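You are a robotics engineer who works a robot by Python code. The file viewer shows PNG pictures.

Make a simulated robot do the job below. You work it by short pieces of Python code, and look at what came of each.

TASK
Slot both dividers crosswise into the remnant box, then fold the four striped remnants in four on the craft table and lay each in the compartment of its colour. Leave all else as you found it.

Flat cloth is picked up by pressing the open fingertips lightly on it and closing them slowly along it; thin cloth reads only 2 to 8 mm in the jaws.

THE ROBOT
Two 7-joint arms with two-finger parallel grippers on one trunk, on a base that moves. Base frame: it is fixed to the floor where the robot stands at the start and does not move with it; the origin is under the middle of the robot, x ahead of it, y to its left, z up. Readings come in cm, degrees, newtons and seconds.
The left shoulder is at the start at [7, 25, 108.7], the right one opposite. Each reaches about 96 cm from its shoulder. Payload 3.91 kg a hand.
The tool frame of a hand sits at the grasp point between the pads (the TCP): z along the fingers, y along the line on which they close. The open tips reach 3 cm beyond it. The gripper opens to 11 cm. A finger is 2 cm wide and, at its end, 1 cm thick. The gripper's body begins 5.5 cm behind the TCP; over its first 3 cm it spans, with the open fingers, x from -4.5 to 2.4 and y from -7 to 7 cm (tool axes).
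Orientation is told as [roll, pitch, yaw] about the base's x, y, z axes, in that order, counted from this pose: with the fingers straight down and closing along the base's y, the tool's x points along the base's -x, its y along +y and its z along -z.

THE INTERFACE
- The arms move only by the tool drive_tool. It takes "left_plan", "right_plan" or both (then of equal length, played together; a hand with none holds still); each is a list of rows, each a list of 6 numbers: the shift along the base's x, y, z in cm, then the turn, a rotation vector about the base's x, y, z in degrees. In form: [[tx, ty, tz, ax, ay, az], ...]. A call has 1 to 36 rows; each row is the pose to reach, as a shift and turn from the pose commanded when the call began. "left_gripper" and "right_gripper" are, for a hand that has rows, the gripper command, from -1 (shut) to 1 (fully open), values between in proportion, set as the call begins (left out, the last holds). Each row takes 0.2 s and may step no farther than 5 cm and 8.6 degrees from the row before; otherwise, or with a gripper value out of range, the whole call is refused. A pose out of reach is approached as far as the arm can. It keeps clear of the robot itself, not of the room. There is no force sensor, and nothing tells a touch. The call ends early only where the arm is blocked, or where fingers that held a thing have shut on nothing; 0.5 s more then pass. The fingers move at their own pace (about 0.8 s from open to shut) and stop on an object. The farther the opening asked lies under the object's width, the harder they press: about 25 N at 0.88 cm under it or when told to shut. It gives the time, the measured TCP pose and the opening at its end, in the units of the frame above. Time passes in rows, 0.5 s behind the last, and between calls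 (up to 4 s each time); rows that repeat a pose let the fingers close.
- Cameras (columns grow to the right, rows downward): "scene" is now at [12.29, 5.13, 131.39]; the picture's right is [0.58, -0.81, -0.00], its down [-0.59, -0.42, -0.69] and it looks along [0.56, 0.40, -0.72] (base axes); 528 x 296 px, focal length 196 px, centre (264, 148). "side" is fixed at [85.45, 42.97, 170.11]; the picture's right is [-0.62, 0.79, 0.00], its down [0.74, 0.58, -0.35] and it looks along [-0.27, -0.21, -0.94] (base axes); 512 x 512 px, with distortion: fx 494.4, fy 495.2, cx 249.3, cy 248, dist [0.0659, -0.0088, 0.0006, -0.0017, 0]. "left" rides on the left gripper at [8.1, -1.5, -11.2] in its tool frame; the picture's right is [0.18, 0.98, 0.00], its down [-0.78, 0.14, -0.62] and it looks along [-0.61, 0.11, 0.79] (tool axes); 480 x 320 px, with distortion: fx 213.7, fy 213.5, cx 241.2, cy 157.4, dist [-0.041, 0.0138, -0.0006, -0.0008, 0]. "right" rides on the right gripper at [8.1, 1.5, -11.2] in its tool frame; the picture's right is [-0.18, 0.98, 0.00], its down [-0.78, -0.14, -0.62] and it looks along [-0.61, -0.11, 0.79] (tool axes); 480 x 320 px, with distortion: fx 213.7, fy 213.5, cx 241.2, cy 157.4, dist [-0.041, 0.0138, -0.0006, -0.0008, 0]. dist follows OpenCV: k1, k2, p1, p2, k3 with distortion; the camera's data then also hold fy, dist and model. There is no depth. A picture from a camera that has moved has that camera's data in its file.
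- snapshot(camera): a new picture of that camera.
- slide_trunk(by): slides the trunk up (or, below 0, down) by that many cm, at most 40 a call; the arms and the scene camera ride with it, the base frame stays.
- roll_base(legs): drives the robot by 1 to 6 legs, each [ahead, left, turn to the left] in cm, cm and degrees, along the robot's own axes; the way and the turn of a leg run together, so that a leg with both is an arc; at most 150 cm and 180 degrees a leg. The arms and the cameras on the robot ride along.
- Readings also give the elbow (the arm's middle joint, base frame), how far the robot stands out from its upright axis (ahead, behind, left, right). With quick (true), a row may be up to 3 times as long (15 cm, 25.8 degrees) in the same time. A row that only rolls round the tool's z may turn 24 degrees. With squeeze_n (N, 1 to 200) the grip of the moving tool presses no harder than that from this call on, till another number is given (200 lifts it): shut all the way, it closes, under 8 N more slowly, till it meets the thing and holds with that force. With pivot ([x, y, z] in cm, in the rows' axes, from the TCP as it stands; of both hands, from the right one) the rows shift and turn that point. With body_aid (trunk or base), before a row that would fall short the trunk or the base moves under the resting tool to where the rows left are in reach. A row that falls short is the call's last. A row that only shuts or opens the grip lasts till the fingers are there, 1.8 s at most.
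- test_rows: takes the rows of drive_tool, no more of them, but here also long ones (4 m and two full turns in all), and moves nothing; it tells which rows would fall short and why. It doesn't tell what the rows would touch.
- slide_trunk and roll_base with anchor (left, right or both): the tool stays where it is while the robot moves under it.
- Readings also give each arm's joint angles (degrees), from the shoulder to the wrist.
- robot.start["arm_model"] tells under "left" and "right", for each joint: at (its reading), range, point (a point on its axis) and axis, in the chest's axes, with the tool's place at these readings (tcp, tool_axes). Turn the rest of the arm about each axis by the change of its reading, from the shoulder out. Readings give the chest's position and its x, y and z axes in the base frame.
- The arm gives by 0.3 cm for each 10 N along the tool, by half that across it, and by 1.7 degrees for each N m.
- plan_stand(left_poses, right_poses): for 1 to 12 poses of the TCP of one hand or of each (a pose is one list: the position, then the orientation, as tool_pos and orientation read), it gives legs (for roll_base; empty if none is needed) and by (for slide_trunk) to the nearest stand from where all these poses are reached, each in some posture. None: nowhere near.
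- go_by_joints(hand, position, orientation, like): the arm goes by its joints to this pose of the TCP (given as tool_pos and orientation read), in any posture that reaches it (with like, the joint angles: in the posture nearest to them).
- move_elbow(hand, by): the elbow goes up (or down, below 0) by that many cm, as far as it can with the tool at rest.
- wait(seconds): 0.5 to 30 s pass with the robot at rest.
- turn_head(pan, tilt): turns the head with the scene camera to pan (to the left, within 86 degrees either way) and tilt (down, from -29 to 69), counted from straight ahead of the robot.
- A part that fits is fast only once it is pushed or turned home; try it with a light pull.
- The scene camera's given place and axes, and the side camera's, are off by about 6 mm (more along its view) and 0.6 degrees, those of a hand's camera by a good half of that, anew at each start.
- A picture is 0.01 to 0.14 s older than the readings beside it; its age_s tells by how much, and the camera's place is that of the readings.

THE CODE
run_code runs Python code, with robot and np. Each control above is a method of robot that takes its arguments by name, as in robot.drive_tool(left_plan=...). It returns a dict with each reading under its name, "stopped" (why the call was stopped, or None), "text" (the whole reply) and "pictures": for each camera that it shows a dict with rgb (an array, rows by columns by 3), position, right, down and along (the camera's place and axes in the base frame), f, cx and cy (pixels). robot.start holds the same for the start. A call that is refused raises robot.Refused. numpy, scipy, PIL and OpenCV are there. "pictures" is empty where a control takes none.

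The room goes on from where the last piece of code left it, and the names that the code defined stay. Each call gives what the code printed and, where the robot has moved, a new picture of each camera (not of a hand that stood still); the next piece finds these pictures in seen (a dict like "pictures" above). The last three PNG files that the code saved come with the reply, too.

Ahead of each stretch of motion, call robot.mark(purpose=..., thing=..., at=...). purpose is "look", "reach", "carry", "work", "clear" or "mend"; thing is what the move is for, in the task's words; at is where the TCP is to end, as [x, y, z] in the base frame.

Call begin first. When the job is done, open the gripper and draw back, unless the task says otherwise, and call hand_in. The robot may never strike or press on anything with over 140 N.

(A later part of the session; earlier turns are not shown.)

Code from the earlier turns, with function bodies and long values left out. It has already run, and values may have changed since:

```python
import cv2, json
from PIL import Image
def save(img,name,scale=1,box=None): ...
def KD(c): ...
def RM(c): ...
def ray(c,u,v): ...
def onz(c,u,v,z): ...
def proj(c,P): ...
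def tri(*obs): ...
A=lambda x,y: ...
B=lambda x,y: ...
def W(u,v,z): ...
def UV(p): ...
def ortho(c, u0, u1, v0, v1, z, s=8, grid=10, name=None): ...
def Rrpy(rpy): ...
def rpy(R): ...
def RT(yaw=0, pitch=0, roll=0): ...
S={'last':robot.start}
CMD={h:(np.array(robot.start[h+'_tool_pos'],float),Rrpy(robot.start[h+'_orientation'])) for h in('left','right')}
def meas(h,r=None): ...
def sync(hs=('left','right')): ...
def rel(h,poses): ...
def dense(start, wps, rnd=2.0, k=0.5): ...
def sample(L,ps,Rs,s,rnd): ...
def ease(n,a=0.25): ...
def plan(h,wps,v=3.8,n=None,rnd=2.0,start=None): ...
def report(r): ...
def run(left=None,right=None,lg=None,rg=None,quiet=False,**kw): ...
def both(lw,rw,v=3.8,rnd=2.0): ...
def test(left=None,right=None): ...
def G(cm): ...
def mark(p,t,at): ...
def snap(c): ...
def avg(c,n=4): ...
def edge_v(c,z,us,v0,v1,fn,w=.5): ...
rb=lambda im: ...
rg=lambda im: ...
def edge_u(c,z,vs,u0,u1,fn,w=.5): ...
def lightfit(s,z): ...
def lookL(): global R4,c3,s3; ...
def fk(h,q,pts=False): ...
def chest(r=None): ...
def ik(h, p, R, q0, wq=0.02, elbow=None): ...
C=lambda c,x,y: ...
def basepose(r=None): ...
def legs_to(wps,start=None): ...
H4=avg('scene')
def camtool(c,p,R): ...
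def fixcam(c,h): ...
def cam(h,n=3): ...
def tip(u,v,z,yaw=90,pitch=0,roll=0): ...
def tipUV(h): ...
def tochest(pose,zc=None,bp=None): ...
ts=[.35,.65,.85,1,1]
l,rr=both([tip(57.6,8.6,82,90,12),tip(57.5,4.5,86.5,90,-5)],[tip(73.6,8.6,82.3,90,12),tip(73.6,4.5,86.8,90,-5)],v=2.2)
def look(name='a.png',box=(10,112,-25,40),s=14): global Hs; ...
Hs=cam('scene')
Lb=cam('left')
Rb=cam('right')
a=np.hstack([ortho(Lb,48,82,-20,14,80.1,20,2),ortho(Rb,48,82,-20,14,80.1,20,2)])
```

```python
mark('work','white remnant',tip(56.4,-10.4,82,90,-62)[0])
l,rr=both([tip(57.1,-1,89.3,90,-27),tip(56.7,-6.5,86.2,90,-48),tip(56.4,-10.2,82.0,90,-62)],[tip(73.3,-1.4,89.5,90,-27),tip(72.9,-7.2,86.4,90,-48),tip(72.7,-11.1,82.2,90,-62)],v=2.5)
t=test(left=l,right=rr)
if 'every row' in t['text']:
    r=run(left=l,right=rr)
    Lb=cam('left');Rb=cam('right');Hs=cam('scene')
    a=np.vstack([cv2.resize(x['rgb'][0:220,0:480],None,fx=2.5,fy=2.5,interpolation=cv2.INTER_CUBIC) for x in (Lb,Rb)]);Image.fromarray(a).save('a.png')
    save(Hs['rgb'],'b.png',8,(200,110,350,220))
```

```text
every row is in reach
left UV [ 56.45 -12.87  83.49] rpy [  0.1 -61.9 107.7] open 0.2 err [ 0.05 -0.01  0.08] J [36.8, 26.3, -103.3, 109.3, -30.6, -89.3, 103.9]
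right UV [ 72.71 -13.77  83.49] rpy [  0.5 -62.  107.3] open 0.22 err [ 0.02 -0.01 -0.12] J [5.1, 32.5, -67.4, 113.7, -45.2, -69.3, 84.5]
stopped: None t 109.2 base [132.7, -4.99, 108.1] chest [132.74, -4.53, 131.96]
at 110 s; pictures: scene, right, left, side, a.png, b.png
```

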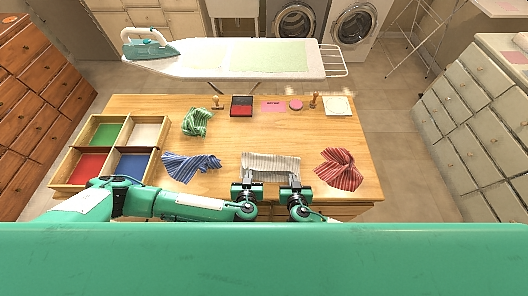

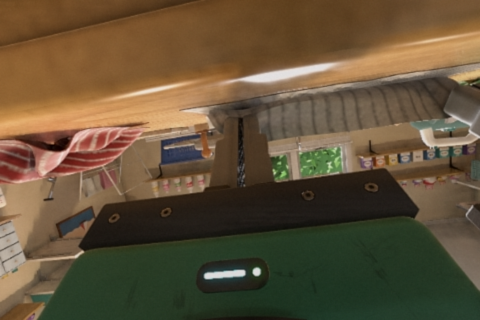

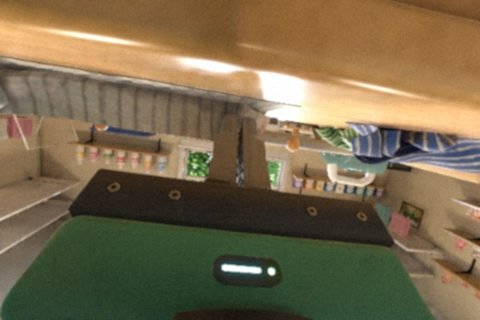

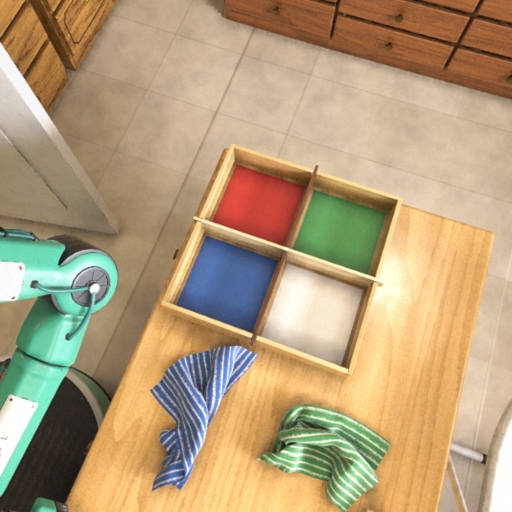

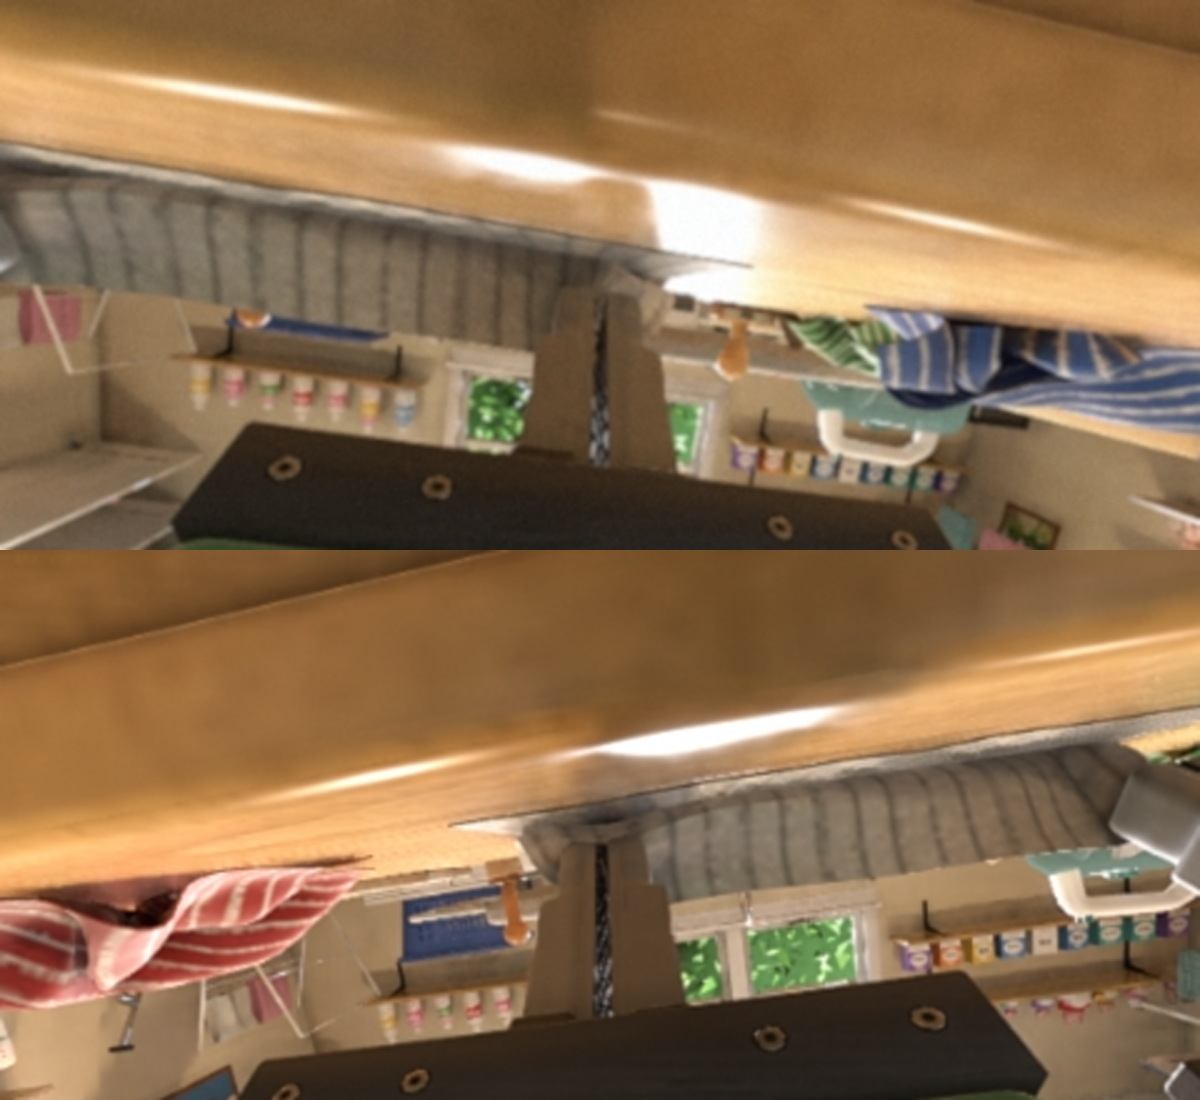

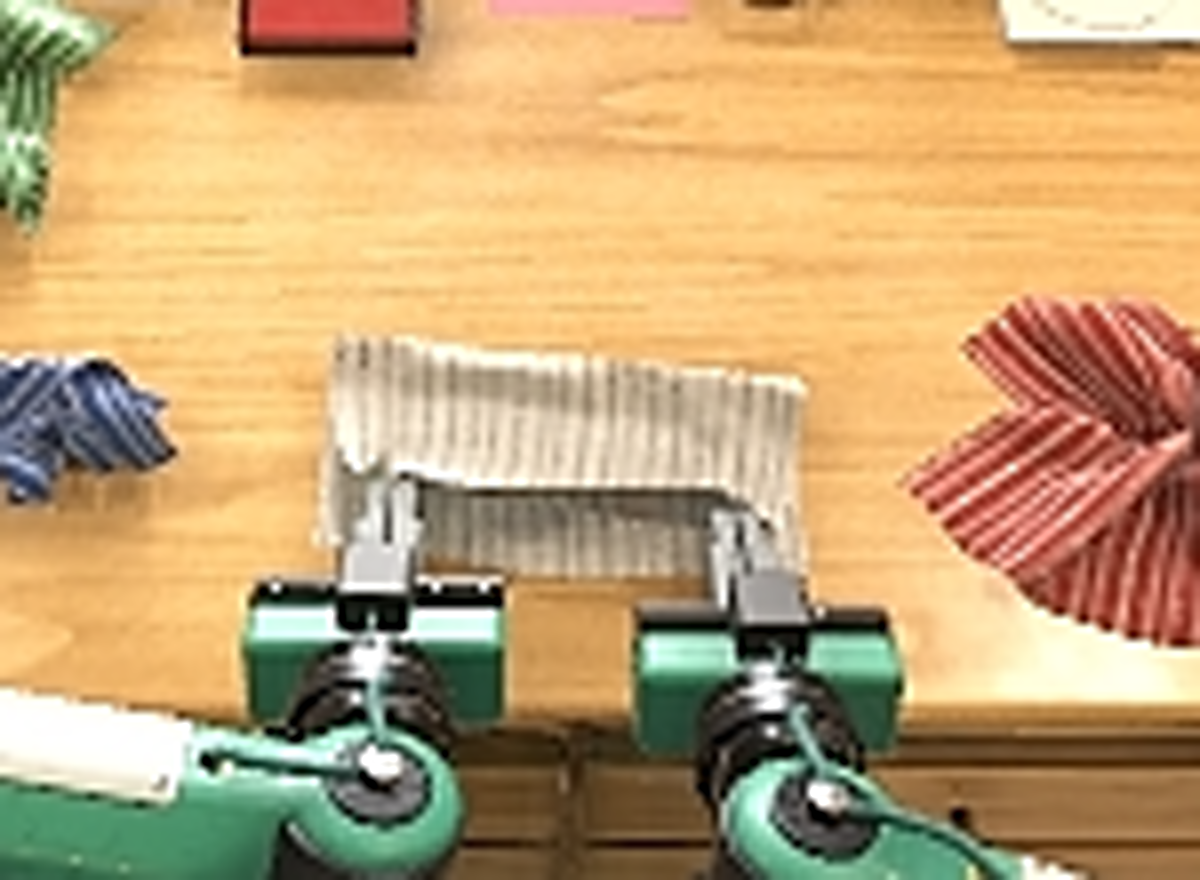

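```python
ortho(Hs,48,82,-20,8,80.3,36,2,'a.png')
```

```text
at 110 s; pictures: a.png
```

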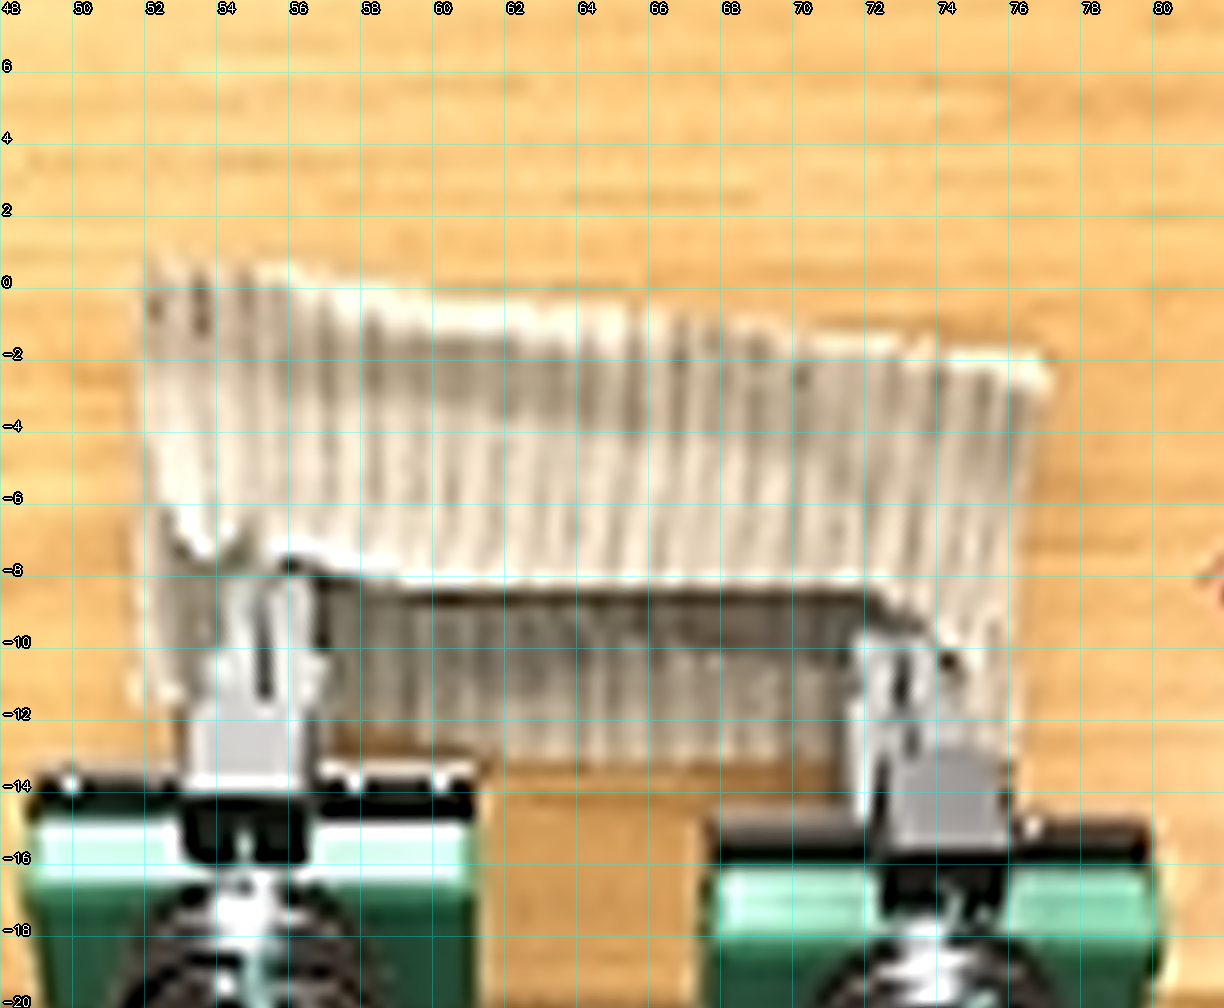

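```python
mark('clear','white remnant',tip(50,-14,92,90,-15)[0])
l=[tip(55.7,-10.3,82.0,90,-62),tip(55.0,-10.6,82.1,90,-62)];rr=[tip(73.4,-10.9,82.2,90,-62),tip(74.1,-11.1,82.3,90,-62)]
lw=[tip(54.8,-15,84,90,-58),tip(51,-13,91,90,-20)];rw=[tip(74.3,-15.5,84.2,90,-58),tip(79,-13,91,90,-20)]
n=11
l+=plan('left',lw,n=n,start=l[-1]);rr+=plan('right',rw,n=n,start=rr[-1])
r=run(left=l,right=rr,lg=G(3.6),rg=G(3.6))
Lb=cam('left');Rb=cam('right');Hs=cam('scene')
ortho(Hs,48,82,-20,8,80.3,36,2,'a.png');ortho(Lb,48,82,-20,8,80.3,36,2,'b.png');ortho(Rb,48,82,-20,8,80.3,36,2,'c.png')
```

```text
left UV [ 51.02 -14.05  93.89] rpy [ -0.1 -19.9 107.6] open 3.61 err [ 0.02 -0.02  0.07] J [46.9, 37.2, -82.4, 128.6, 31.3, -93.8, 84.9]
right UV [ 78.98 -14.    93.76] rpy [  0.  -20.  107.7] open 3.61 err [-0.03  0.01 -0.06] J [17.9, 38.8, -49.5, 131.9, 22.4, -98.6, 60.7]
stopped: None t 112.8 base [132.7, -5.0, 108.1] chest [132.71, -4.49, 131.98]
at 113 s; pictures: scene, right, left, side, a.png, b.png, c.png
```

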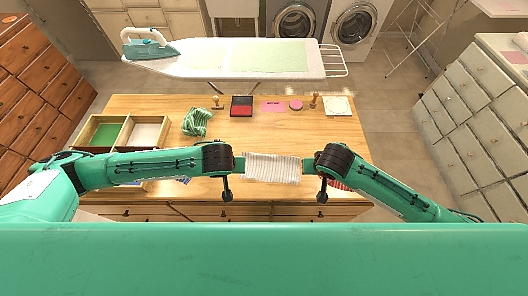

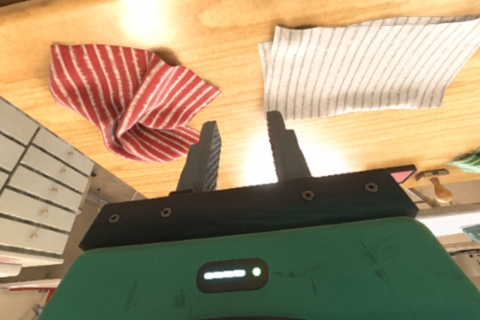

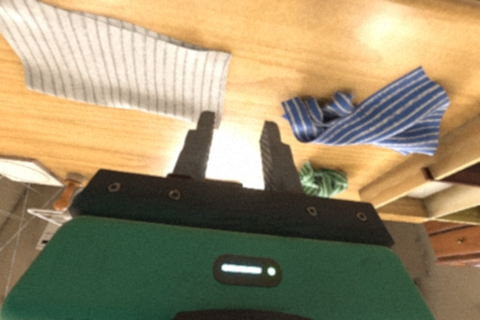

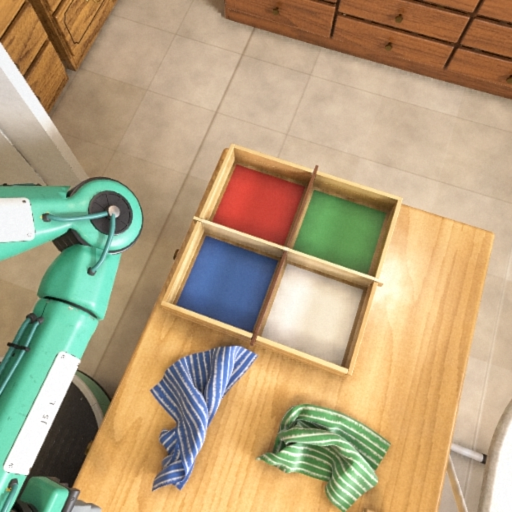

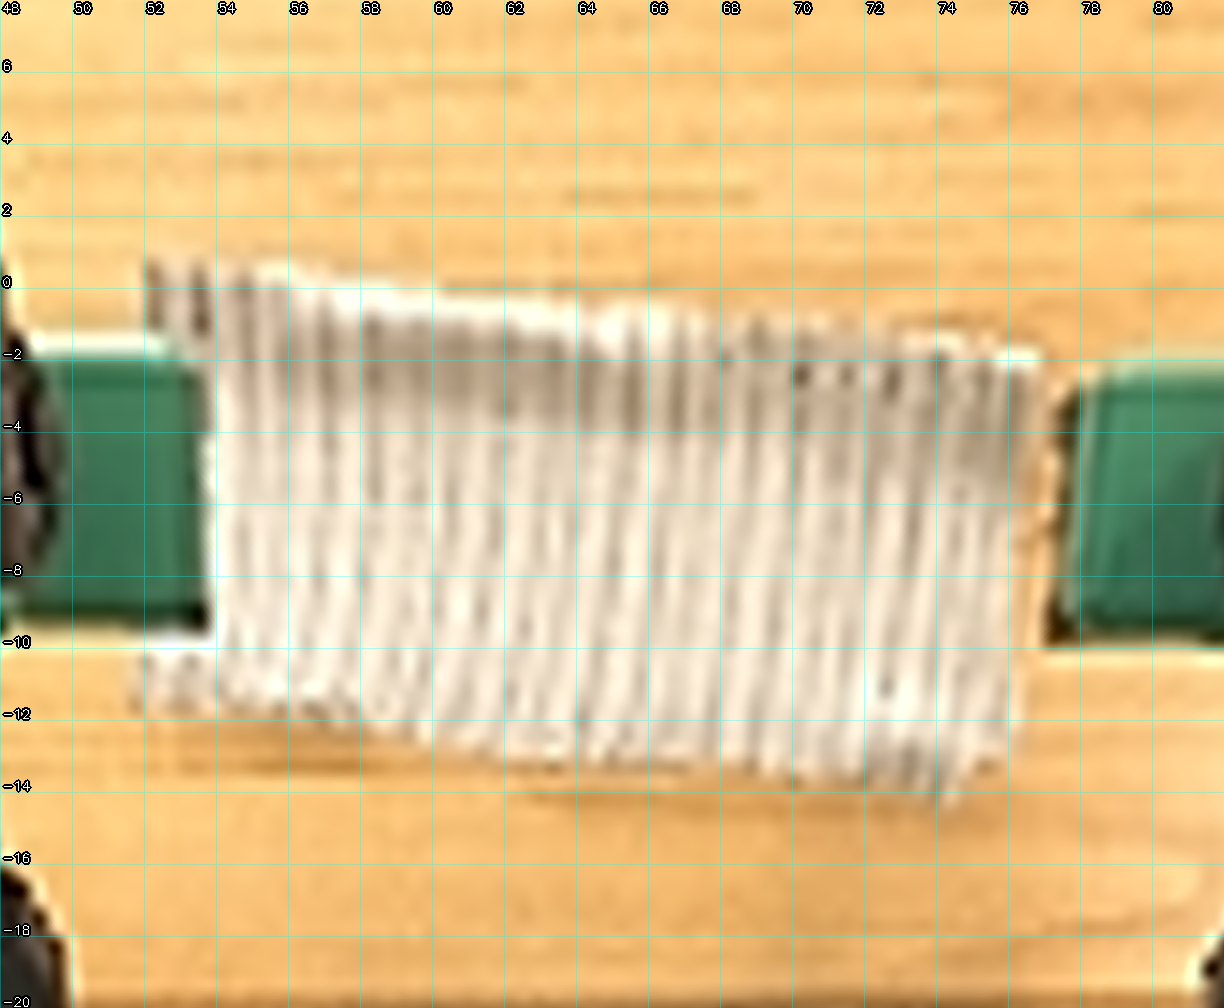

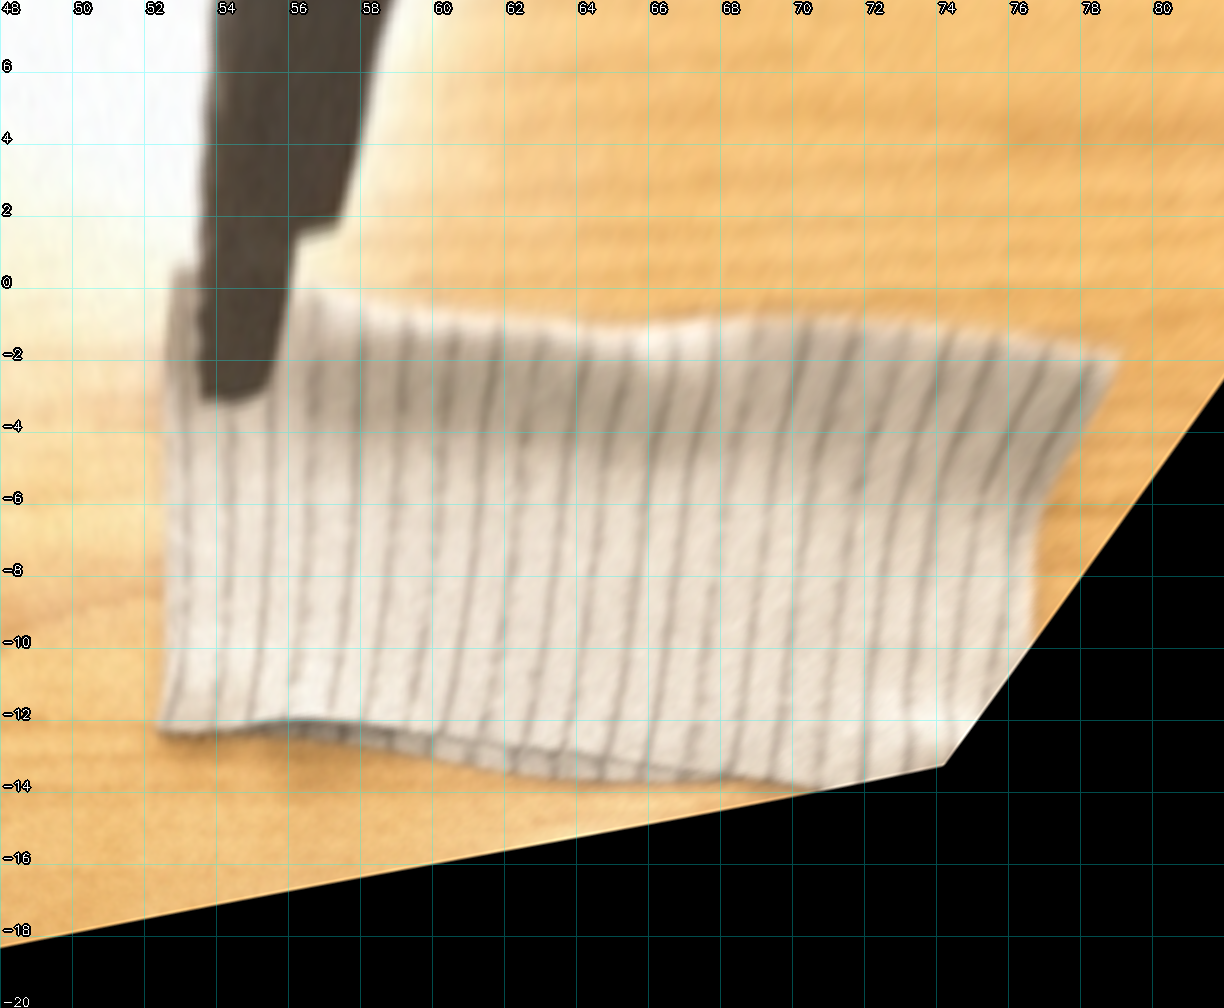

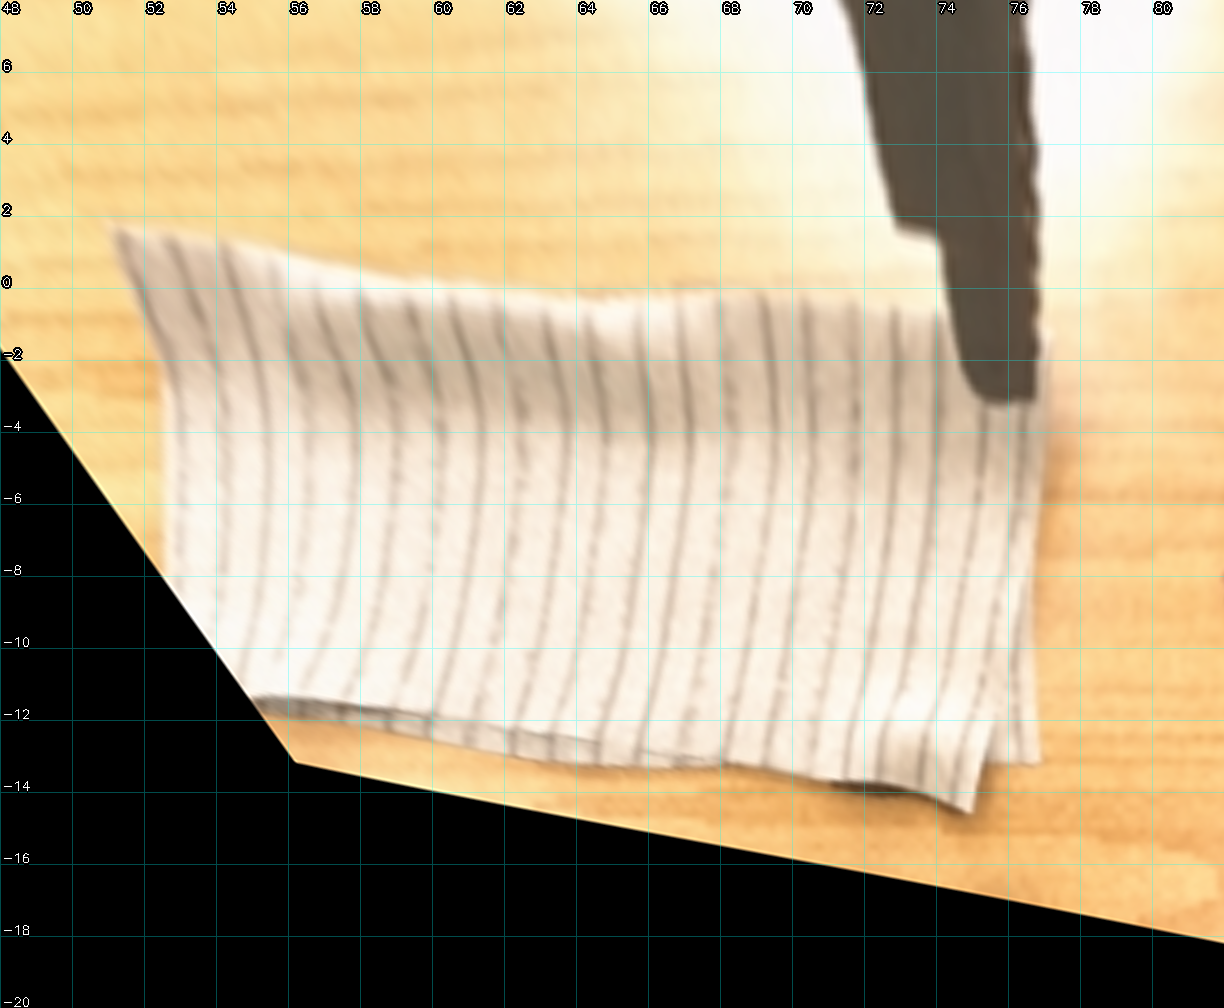

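```python
def ikpath(h,poses,q=None,wq=.01,zc=None,pr=True):
    q=np.array(S['last'][h+'_joint angles'] if q is None else q,float); out=[]
    for ps in poses:
        q,e,P=ik(h,*tochest(ps,zc),q,wq=wq); out.append(q)
        if pr: print(q.round(),round(e,2),'elbow',UV(chest()[0]+chest()[1]@P[3]).round())
    return out
for yw,sg in((180,1),(0,-1)):
    w=[tip(64,-9,91,(90+yw)/2,-15*sg),tip(74.3,-7.8,84,yw,-25*sg),tip(74.3,-7.8,80.4,yw,-25*sg),tip(64.5,-7,90,yw,15*sg),tip(54.5,-6.3,82.5,yw,52*sg)]
    pl=plan('left',w); print(yw,len(pl)); test(left=pl); ikpath('left',pl[3::4]+[pl[-1]])
```

```text
180 29
left hand would fall short: row 12, 13, 14, 15, 16, 17 (row 12: the arm would meet the other arm; short by 0.8 cm and 3.0 degrees; another posture of the arm reaches the last pose; with body_aid the robot looks for a place from which the rows are in reach)
[  46.   29.  -79.  122.   32. -101.   96.] 0.0 elbow [ 19. -23. 107.]
[  44.   12.  -73.  107.   32. -112.  116.] 0.0 elbow [ 31. -21. 104.]
[  45.   -3.  -76.   84.   32. -115.  143.] 0.01 elbow [ 41. -20. 104.]
[  42.  -15.  -74.   60.   28. -110.  157.] 0.01 elbow [ 49. -22. 104.]
[  35.    7.  -58.   95.   37. -103.  153.] 0.01 elbow [ 34. -25. 100.]
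[ 21.  22. -40. 103.  55. -80. 134.] 0.01 elbow [ 23. -34.  97.]
[ 12.  24. -29.  95.  73. -71. 111.] 0.01 elbow [ 21. -39.  96.]
[ 11.  24. -28.  94.  75. -71. 109.] 0.0 elbow [ 21. -40.  96.]
0 30
every row is in reach
[ 51.  32. -82. 122.  42. -94.  74.] 0.0 elbow [ 17. -22. 110.]
[  56.   18.  -81.  104.   60. -100.   49.] 0.01 elbow [ 26. -16. 111.]
[  60.    3.  -87.   83.   66. -105.   22.] 0.01 elbow [ 37. -14. 112.]
[  61.  -13.  -98.   63.   62. -101.   -7.] 0.01 elbow [ 48. -15. 113.]
[ 60.   7. -91.  87.  60. -88.  -8.] 0.01 elbow [ 34. -14. 112.]
[ 51.  32. -80. 104.  66. -61. -23.] 0.01 elbow [ 17. -21. 110.]
[ 36.  41. -68.  97.  89. -45. -59.] 0.01 elbow [ 12. -30. 107.]
[ 32.  41. -65.  94.  97. -45. -69.] 0.0 elbow [ 12. -31. 106.]
at 113 s; pictures: scene, side
```

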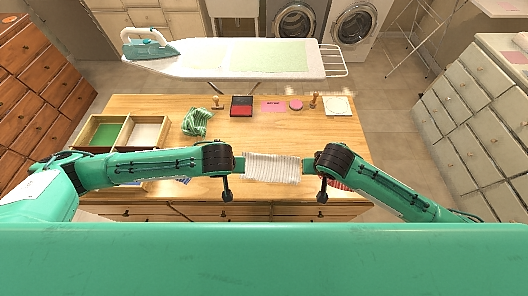

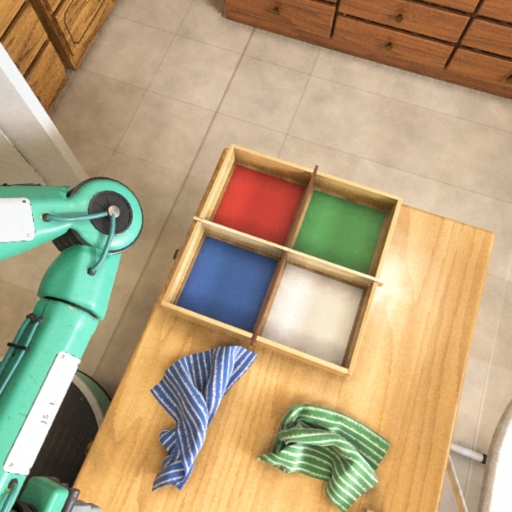

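```python
mark('reach','white remnant',tip(74.4,-8.2,83,176,-25)[0])
lw=[tip(62,-10,90,130,-20),tip(74.4,-8.2,86,176,-25),tip(74.4,-8.2,83.5,176,-25)]
l=plan('left',lw); rr=plan('right',[tip(103,-17,97,90,-5)],n=len(l)-5)
rr+= [rr[-1]]*5
t=test(left=l,right=rr)
if 'every row' in t['text']:
    r=run(left=l,right=rr,lg=G(4.0))
    Lb=cam('left');Rb=cam('right')
    ortho(Lb,62,84,-18,2,80.3,45,1,'a.png');ortho(Rb,76,108,-20,10,80.3,36,2,'b.png')
```

```text
every row is in reach
left UV [75.73 -8.31 86.23] rpy [   0.1  -25.1 -166.4] open 4.0 err [0.06 0.   0.01] J [46.8, -13.9, -79.5, 64.4, 34.5, -112.1, 158.7]
right UV [102.98 -17.29  99.83] rpy [  0.2  -5.1 107.9] open 3.61 err [-0.02 -0.03 -0.16] J [1.2, 85.1, -22.8, 131.2, 67.9, -73.6, 45.5]
stopped: None t 116.8 base [132.7, -4.99, 108.1] chest [132.97, -4.37, 131.86]
at 117 s; pictures: scene, right, left, side, a.png, b.png
```

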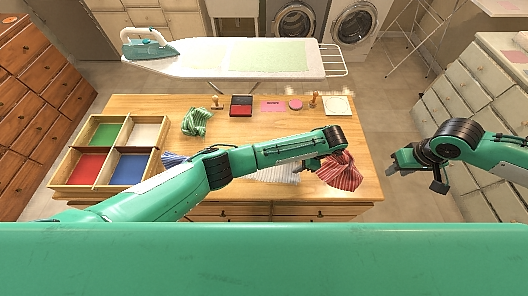

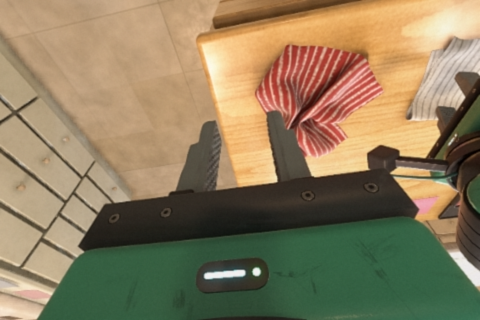

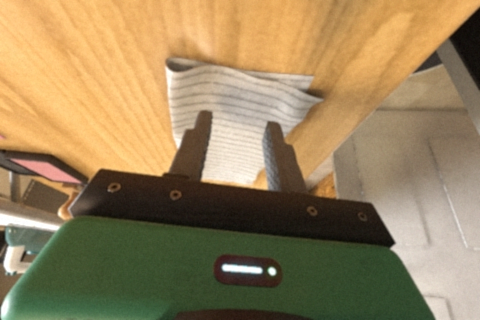

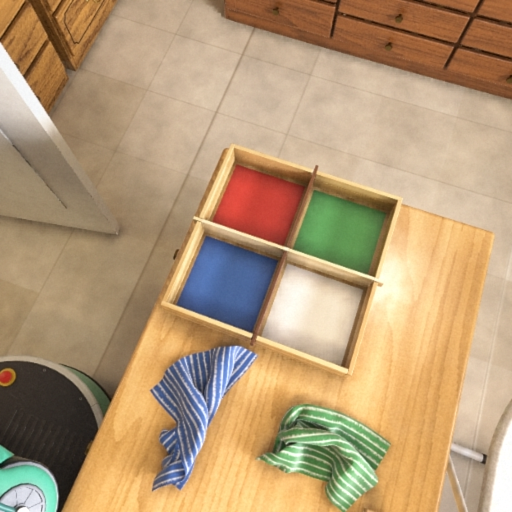

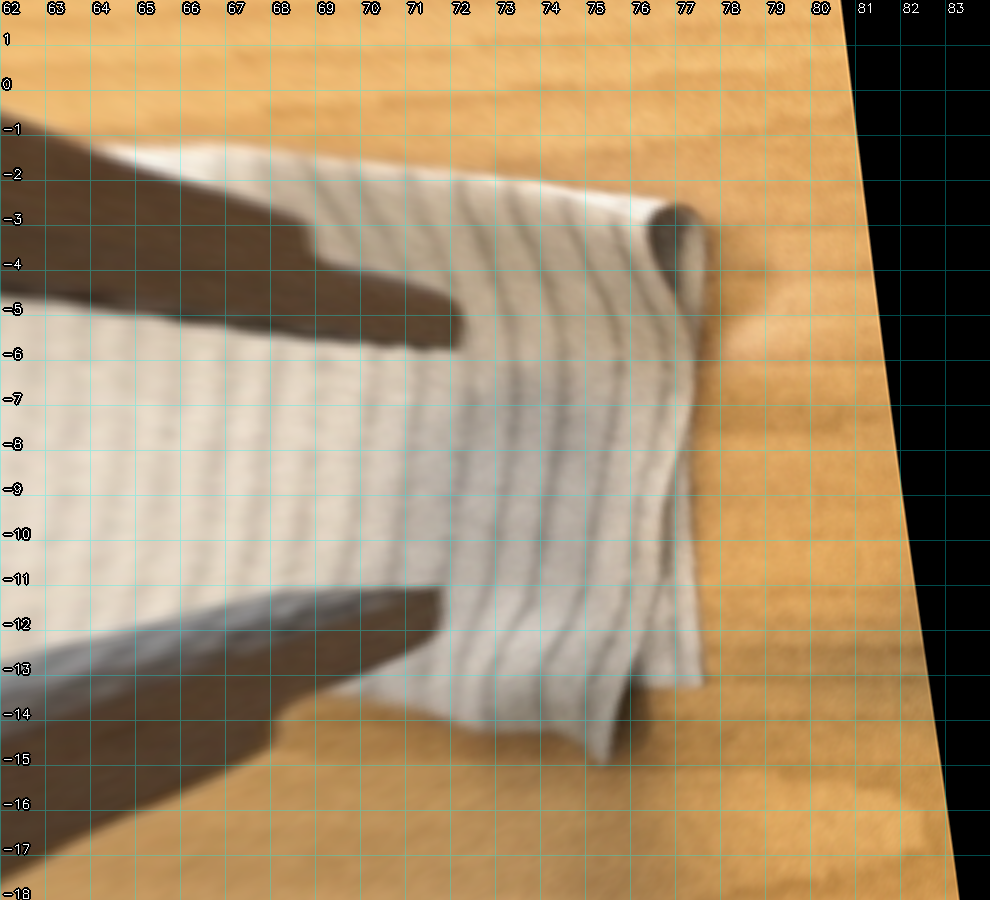

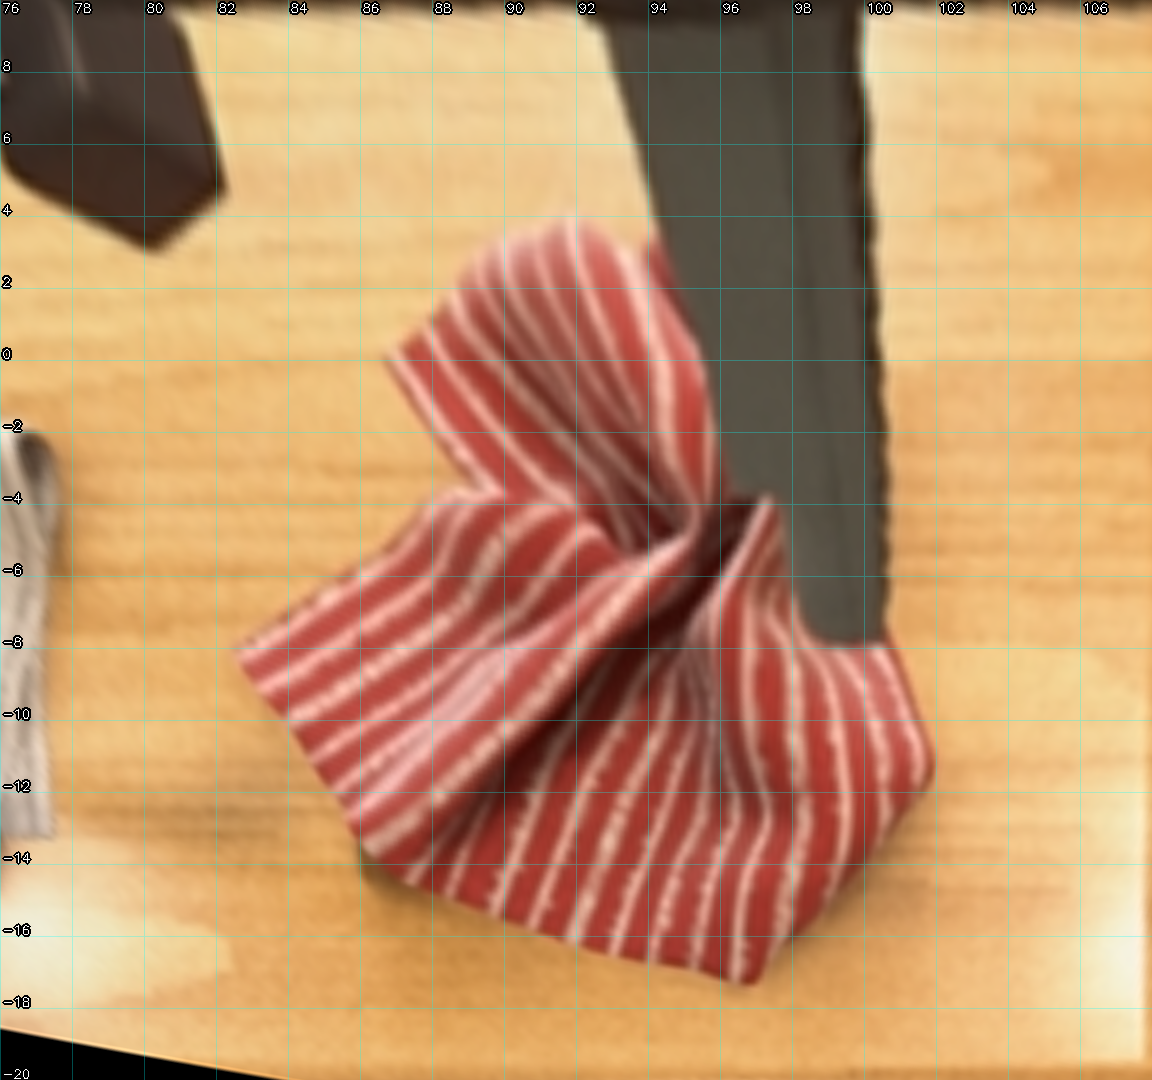

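```python
def touch(h,u,v,yaw,pitch,z,load=0.15,base=None):
    # go down to tip height z, then trim the press to about `load` cm of give
    base=(meas(h)[0]-CMD[h][0])[2] if base is None else base
    cur=UV(CMD[h][0]+CMD[h][1].apply([0,0,3.]))
    r=run(**{h:plan(h,[tip(u,v,min(cur[2],z+1.3),yaw,pitch),tip(u,v,z,yaw,pitch)],v=1.6,rnd=.7)},quiet=True)
    e=(meas(h)[0]-CMD[h][0])[2]-base; print(h,'give',round(e,2),'tip',tipUV(h)); return e
e=touch('left',75.0,-8.2,176,-25,80.4,base=0.0)
```

```text
left give 0.24 tip [75.04 -8.2  80.65]
at 118 s; pictures: scene, left, side
```

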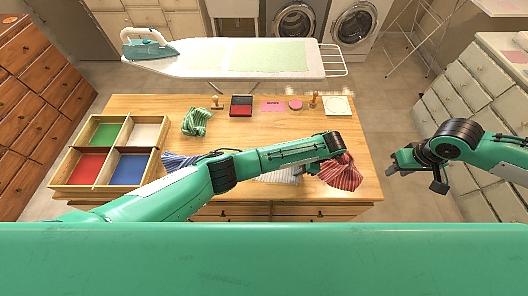

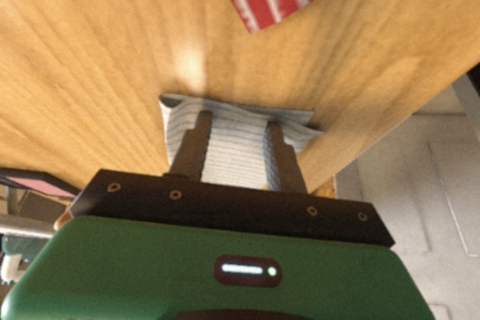

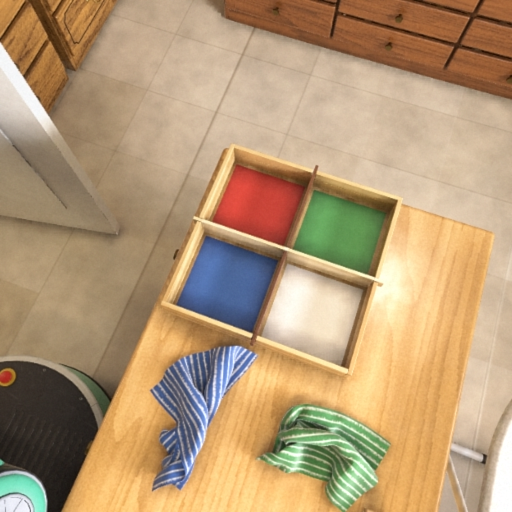

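```python
mark('work','white remnant',tip(75,-8.2,80.5,176,-25)[0])
ps=tip(75.0,-8.2,80.5,176,-25)
r=run(left=[ps]*7,lg=-1,squeeze_n=7,quiet=True); print(r['left_opening'])
r=run(left=[ps],lg=-1,squeeze_n=25)
Lb=cam('left'); save(Lb['rgb'],'a.png',5,(130,50,350,200))
```

```text
1.83
left UV [76.35 -8.3  83.39] rpy [  -0.1  -25.3 -166.3] open 0.2 err [0.08 0.02 0.17] J [45.9, -15.7, -81.4, 58.8, 33.7, -107.9, 158.0]
right UV [102.97 -17.28  99.85] rpy [  0.2  -5.1 107.9] open 3.61 err [-0.03 -0.03 -0.14] J [1.2, 84.9, -22.9, 131.2, 67.8, -73.7, 45.5]
stopped: None t 120.1 base [132.7, -4.99, 108.1] chest [133.04, -4.41, 131.91]
at 120 s; pictures: scene, left, side, a.png
```

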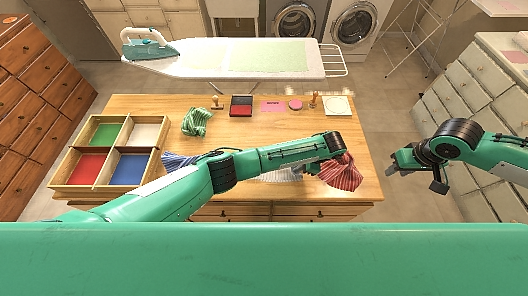

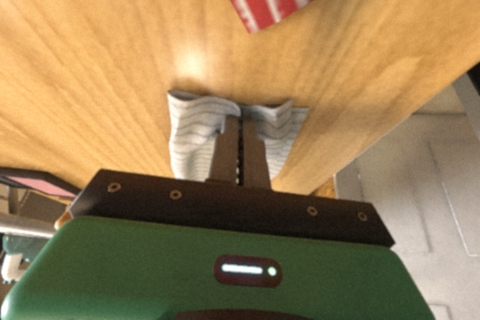

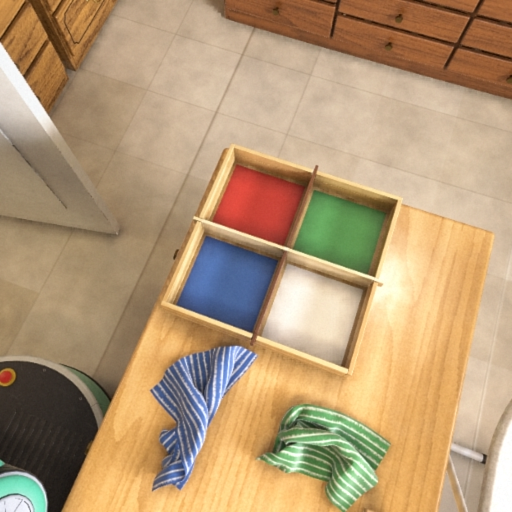

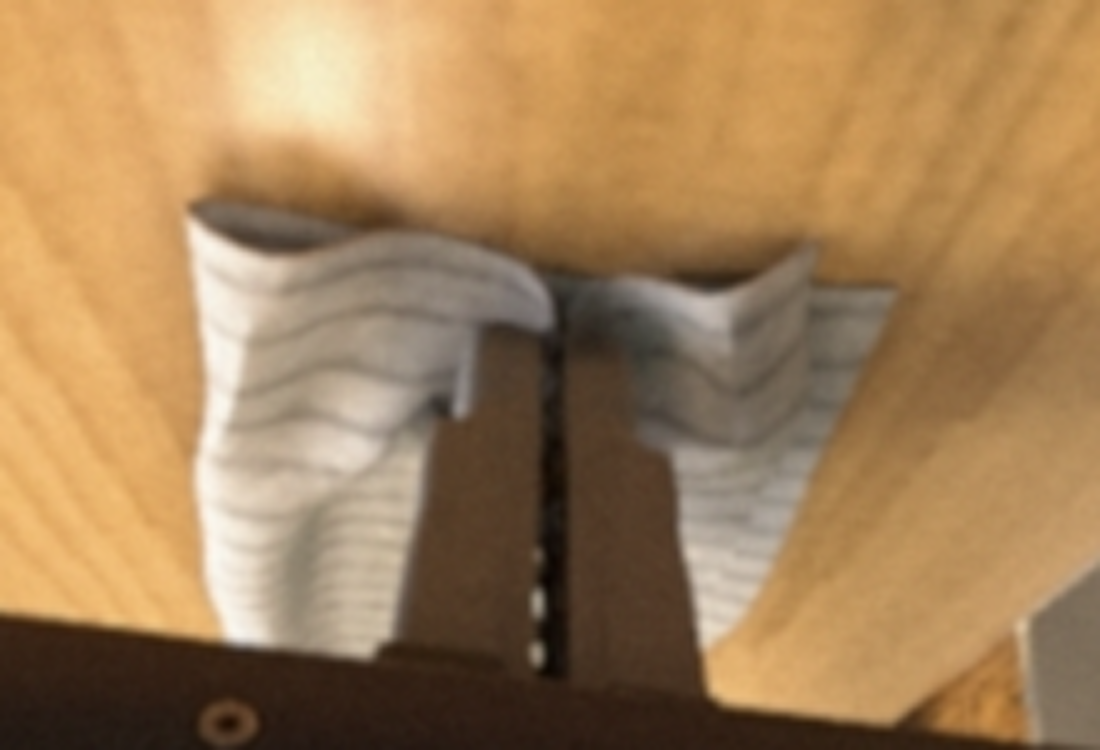

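```python
mark('mend','white remnant',tip(76.2,-8.3,82,86,0,2)[0])
r=run(left=[tip(75.0,-8.2,80.55,176,-25)],lg=G(4.2),quiet=True)
l=plan('left',[tip(75.2,-8.2,84,176,-20),tip(76.2,-8.3,84.5,86,0,2)],v=4.2,rnd=1.5)
r=run(left=l)
Lb=cam('left');Rb=cam('right')
ortho(Lb,62,84,-18,2,80.2,45,1,'a.png');ortho(Rb,62,84,-18,2,80.2,45,1,'b.png')
```

```text
left UV [76.34 -8.39 87.54] rpy [  2.1  -0.2 103.7] open 4.2 err [ 0.06 -0.07  0.04] J [54.9, -2.6, -86.8, 79.4, 53.9, -89.8, 77.3]
right UV [102.98 -17.25  99.86] rpy [  0.2  -5.1 107.9] open 3.61 err [-0.03  0.01 -0.13] J [1.1, 85.0, -22.9, 131.1, 67.8, -73.4, 45.4]
stopped: None t 124.2 base [132.7, -4.99, 108.1] chest [132.93, -4.37, 132.0]
at 124 s; pictures: scene, left, side, a.png, b.png
```

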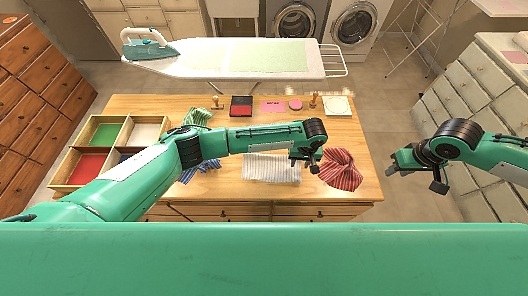

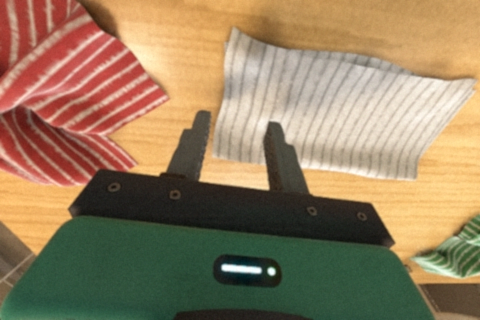

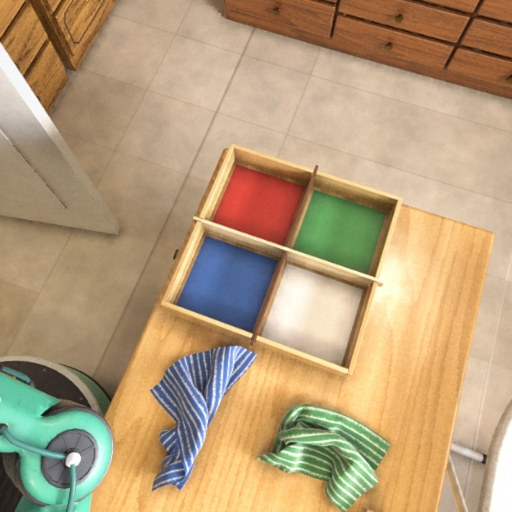

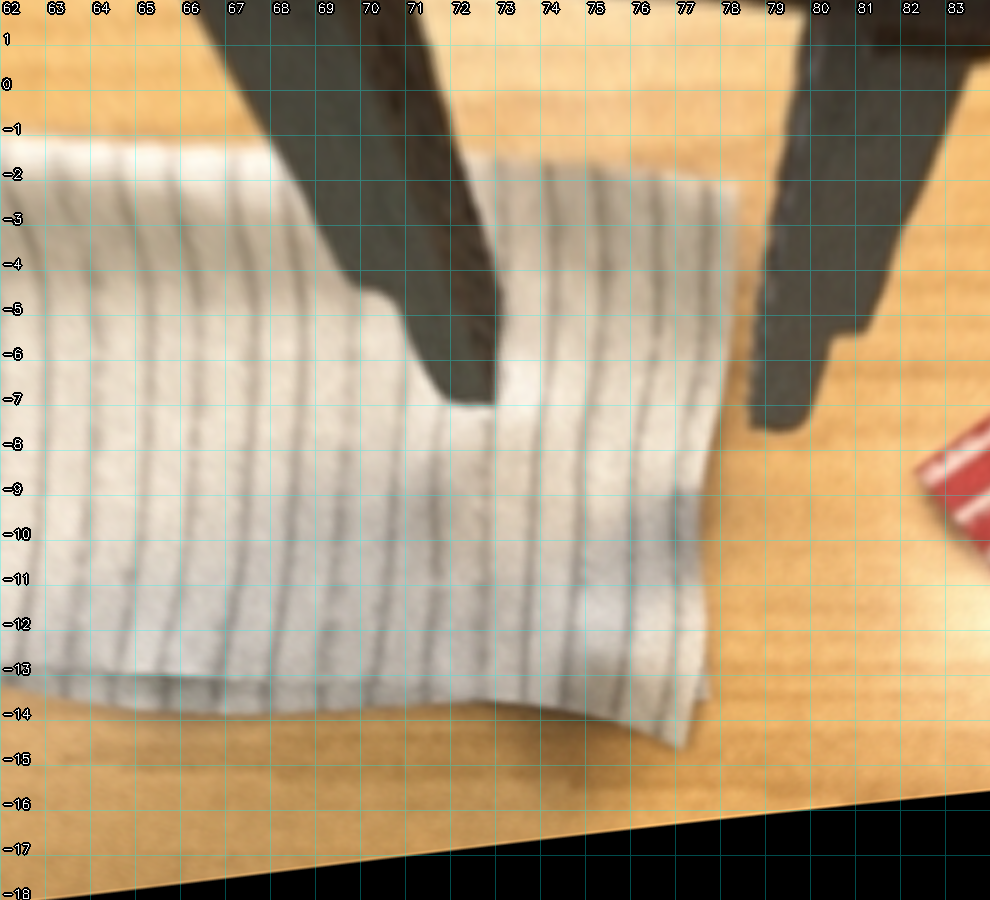

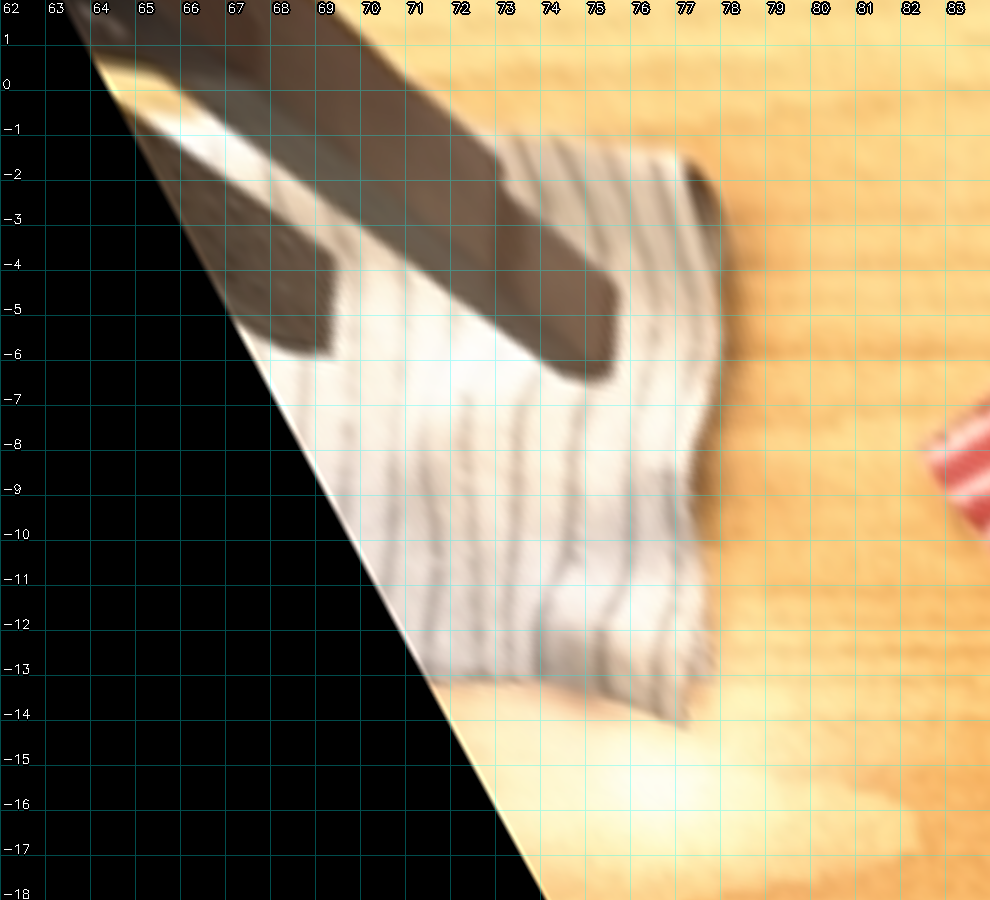

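```python
mark('reach','white remnant',tip(76,-8.3,80,86,0,2)[0])
r=run(left=plan('left',[tip(75.95,-8.3,81.2,86,0,2),tip(75.95,-8.3,79.9,86,0,2)],v=1.6,rnd=.7)); print(tipUV('left'))
Lc=cam('left',2)
mark('work','white remnant',tip(74.1,-8.2,80,86,0,2)[0])
l=[tip(75.95-1.5*t,-8.3+.1*t,79.9,86,0,2) for t in np.linspace(.15,1,9)]
r=run(left=l,lg=-1,squeeze_n=7); 
Lb=cam('left');Rb=cam('right')
a=np.hstack([cv2.resize(x['rgb'][30:190,160:320],None,fx=4,fy=4,interpolation=cv2.INTER_CUBIC) for x in (Lc,Lb)]);Image.fromarray(a).save('a.png')
save(Rb['rgb'],'b.png',8,(380,20,480,140))
```

```text
left UV [76.12 -8.31 83.19] rpy [  1.9  -0.2 103.9] open 4.18 err [0.07 0.02 0.29] J [52.8, -3.0, -89.3, 74.9, 52.4, -85.0, 75.7]
right UV [102.98 -17.27  99.89] rpy [  0.2  -5.1 107.9] open 3.61 err [-0.02 -0.01 -0.1 ] J [1.2, 85.2, -22.8, 131.2, 68.0, -73.5, 45.4]
stopped: None t 125.4 base [132.7, -4.99, 108.1] chest [132.94, -4.43, 131.87]
[76.03 -8.29 80.19]
left UV [74.64 -8.18 83.17] rpy [  2.    0.  103.6] open 1.5 err [0.08 0.05 0.27] J [52.7, -0.9, -89.0, 77.0, 52.5, -85.2, 75.2]
right UV [103.01 -17.25  99.85] rpy [  0.2  -5.1 107.9] open 3.61 err [ 0.    0.01 -0.14] J [1.2, 85.1, -22.8, 131.1, 68.0, -73.5, 45.3]
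stopped: None t 127.6 base [132.7, -5.0, 108.1] chest [132.97, -4.41, 131.85]
at 128 s; pictures: scene, left, side, a.png, b.png
```

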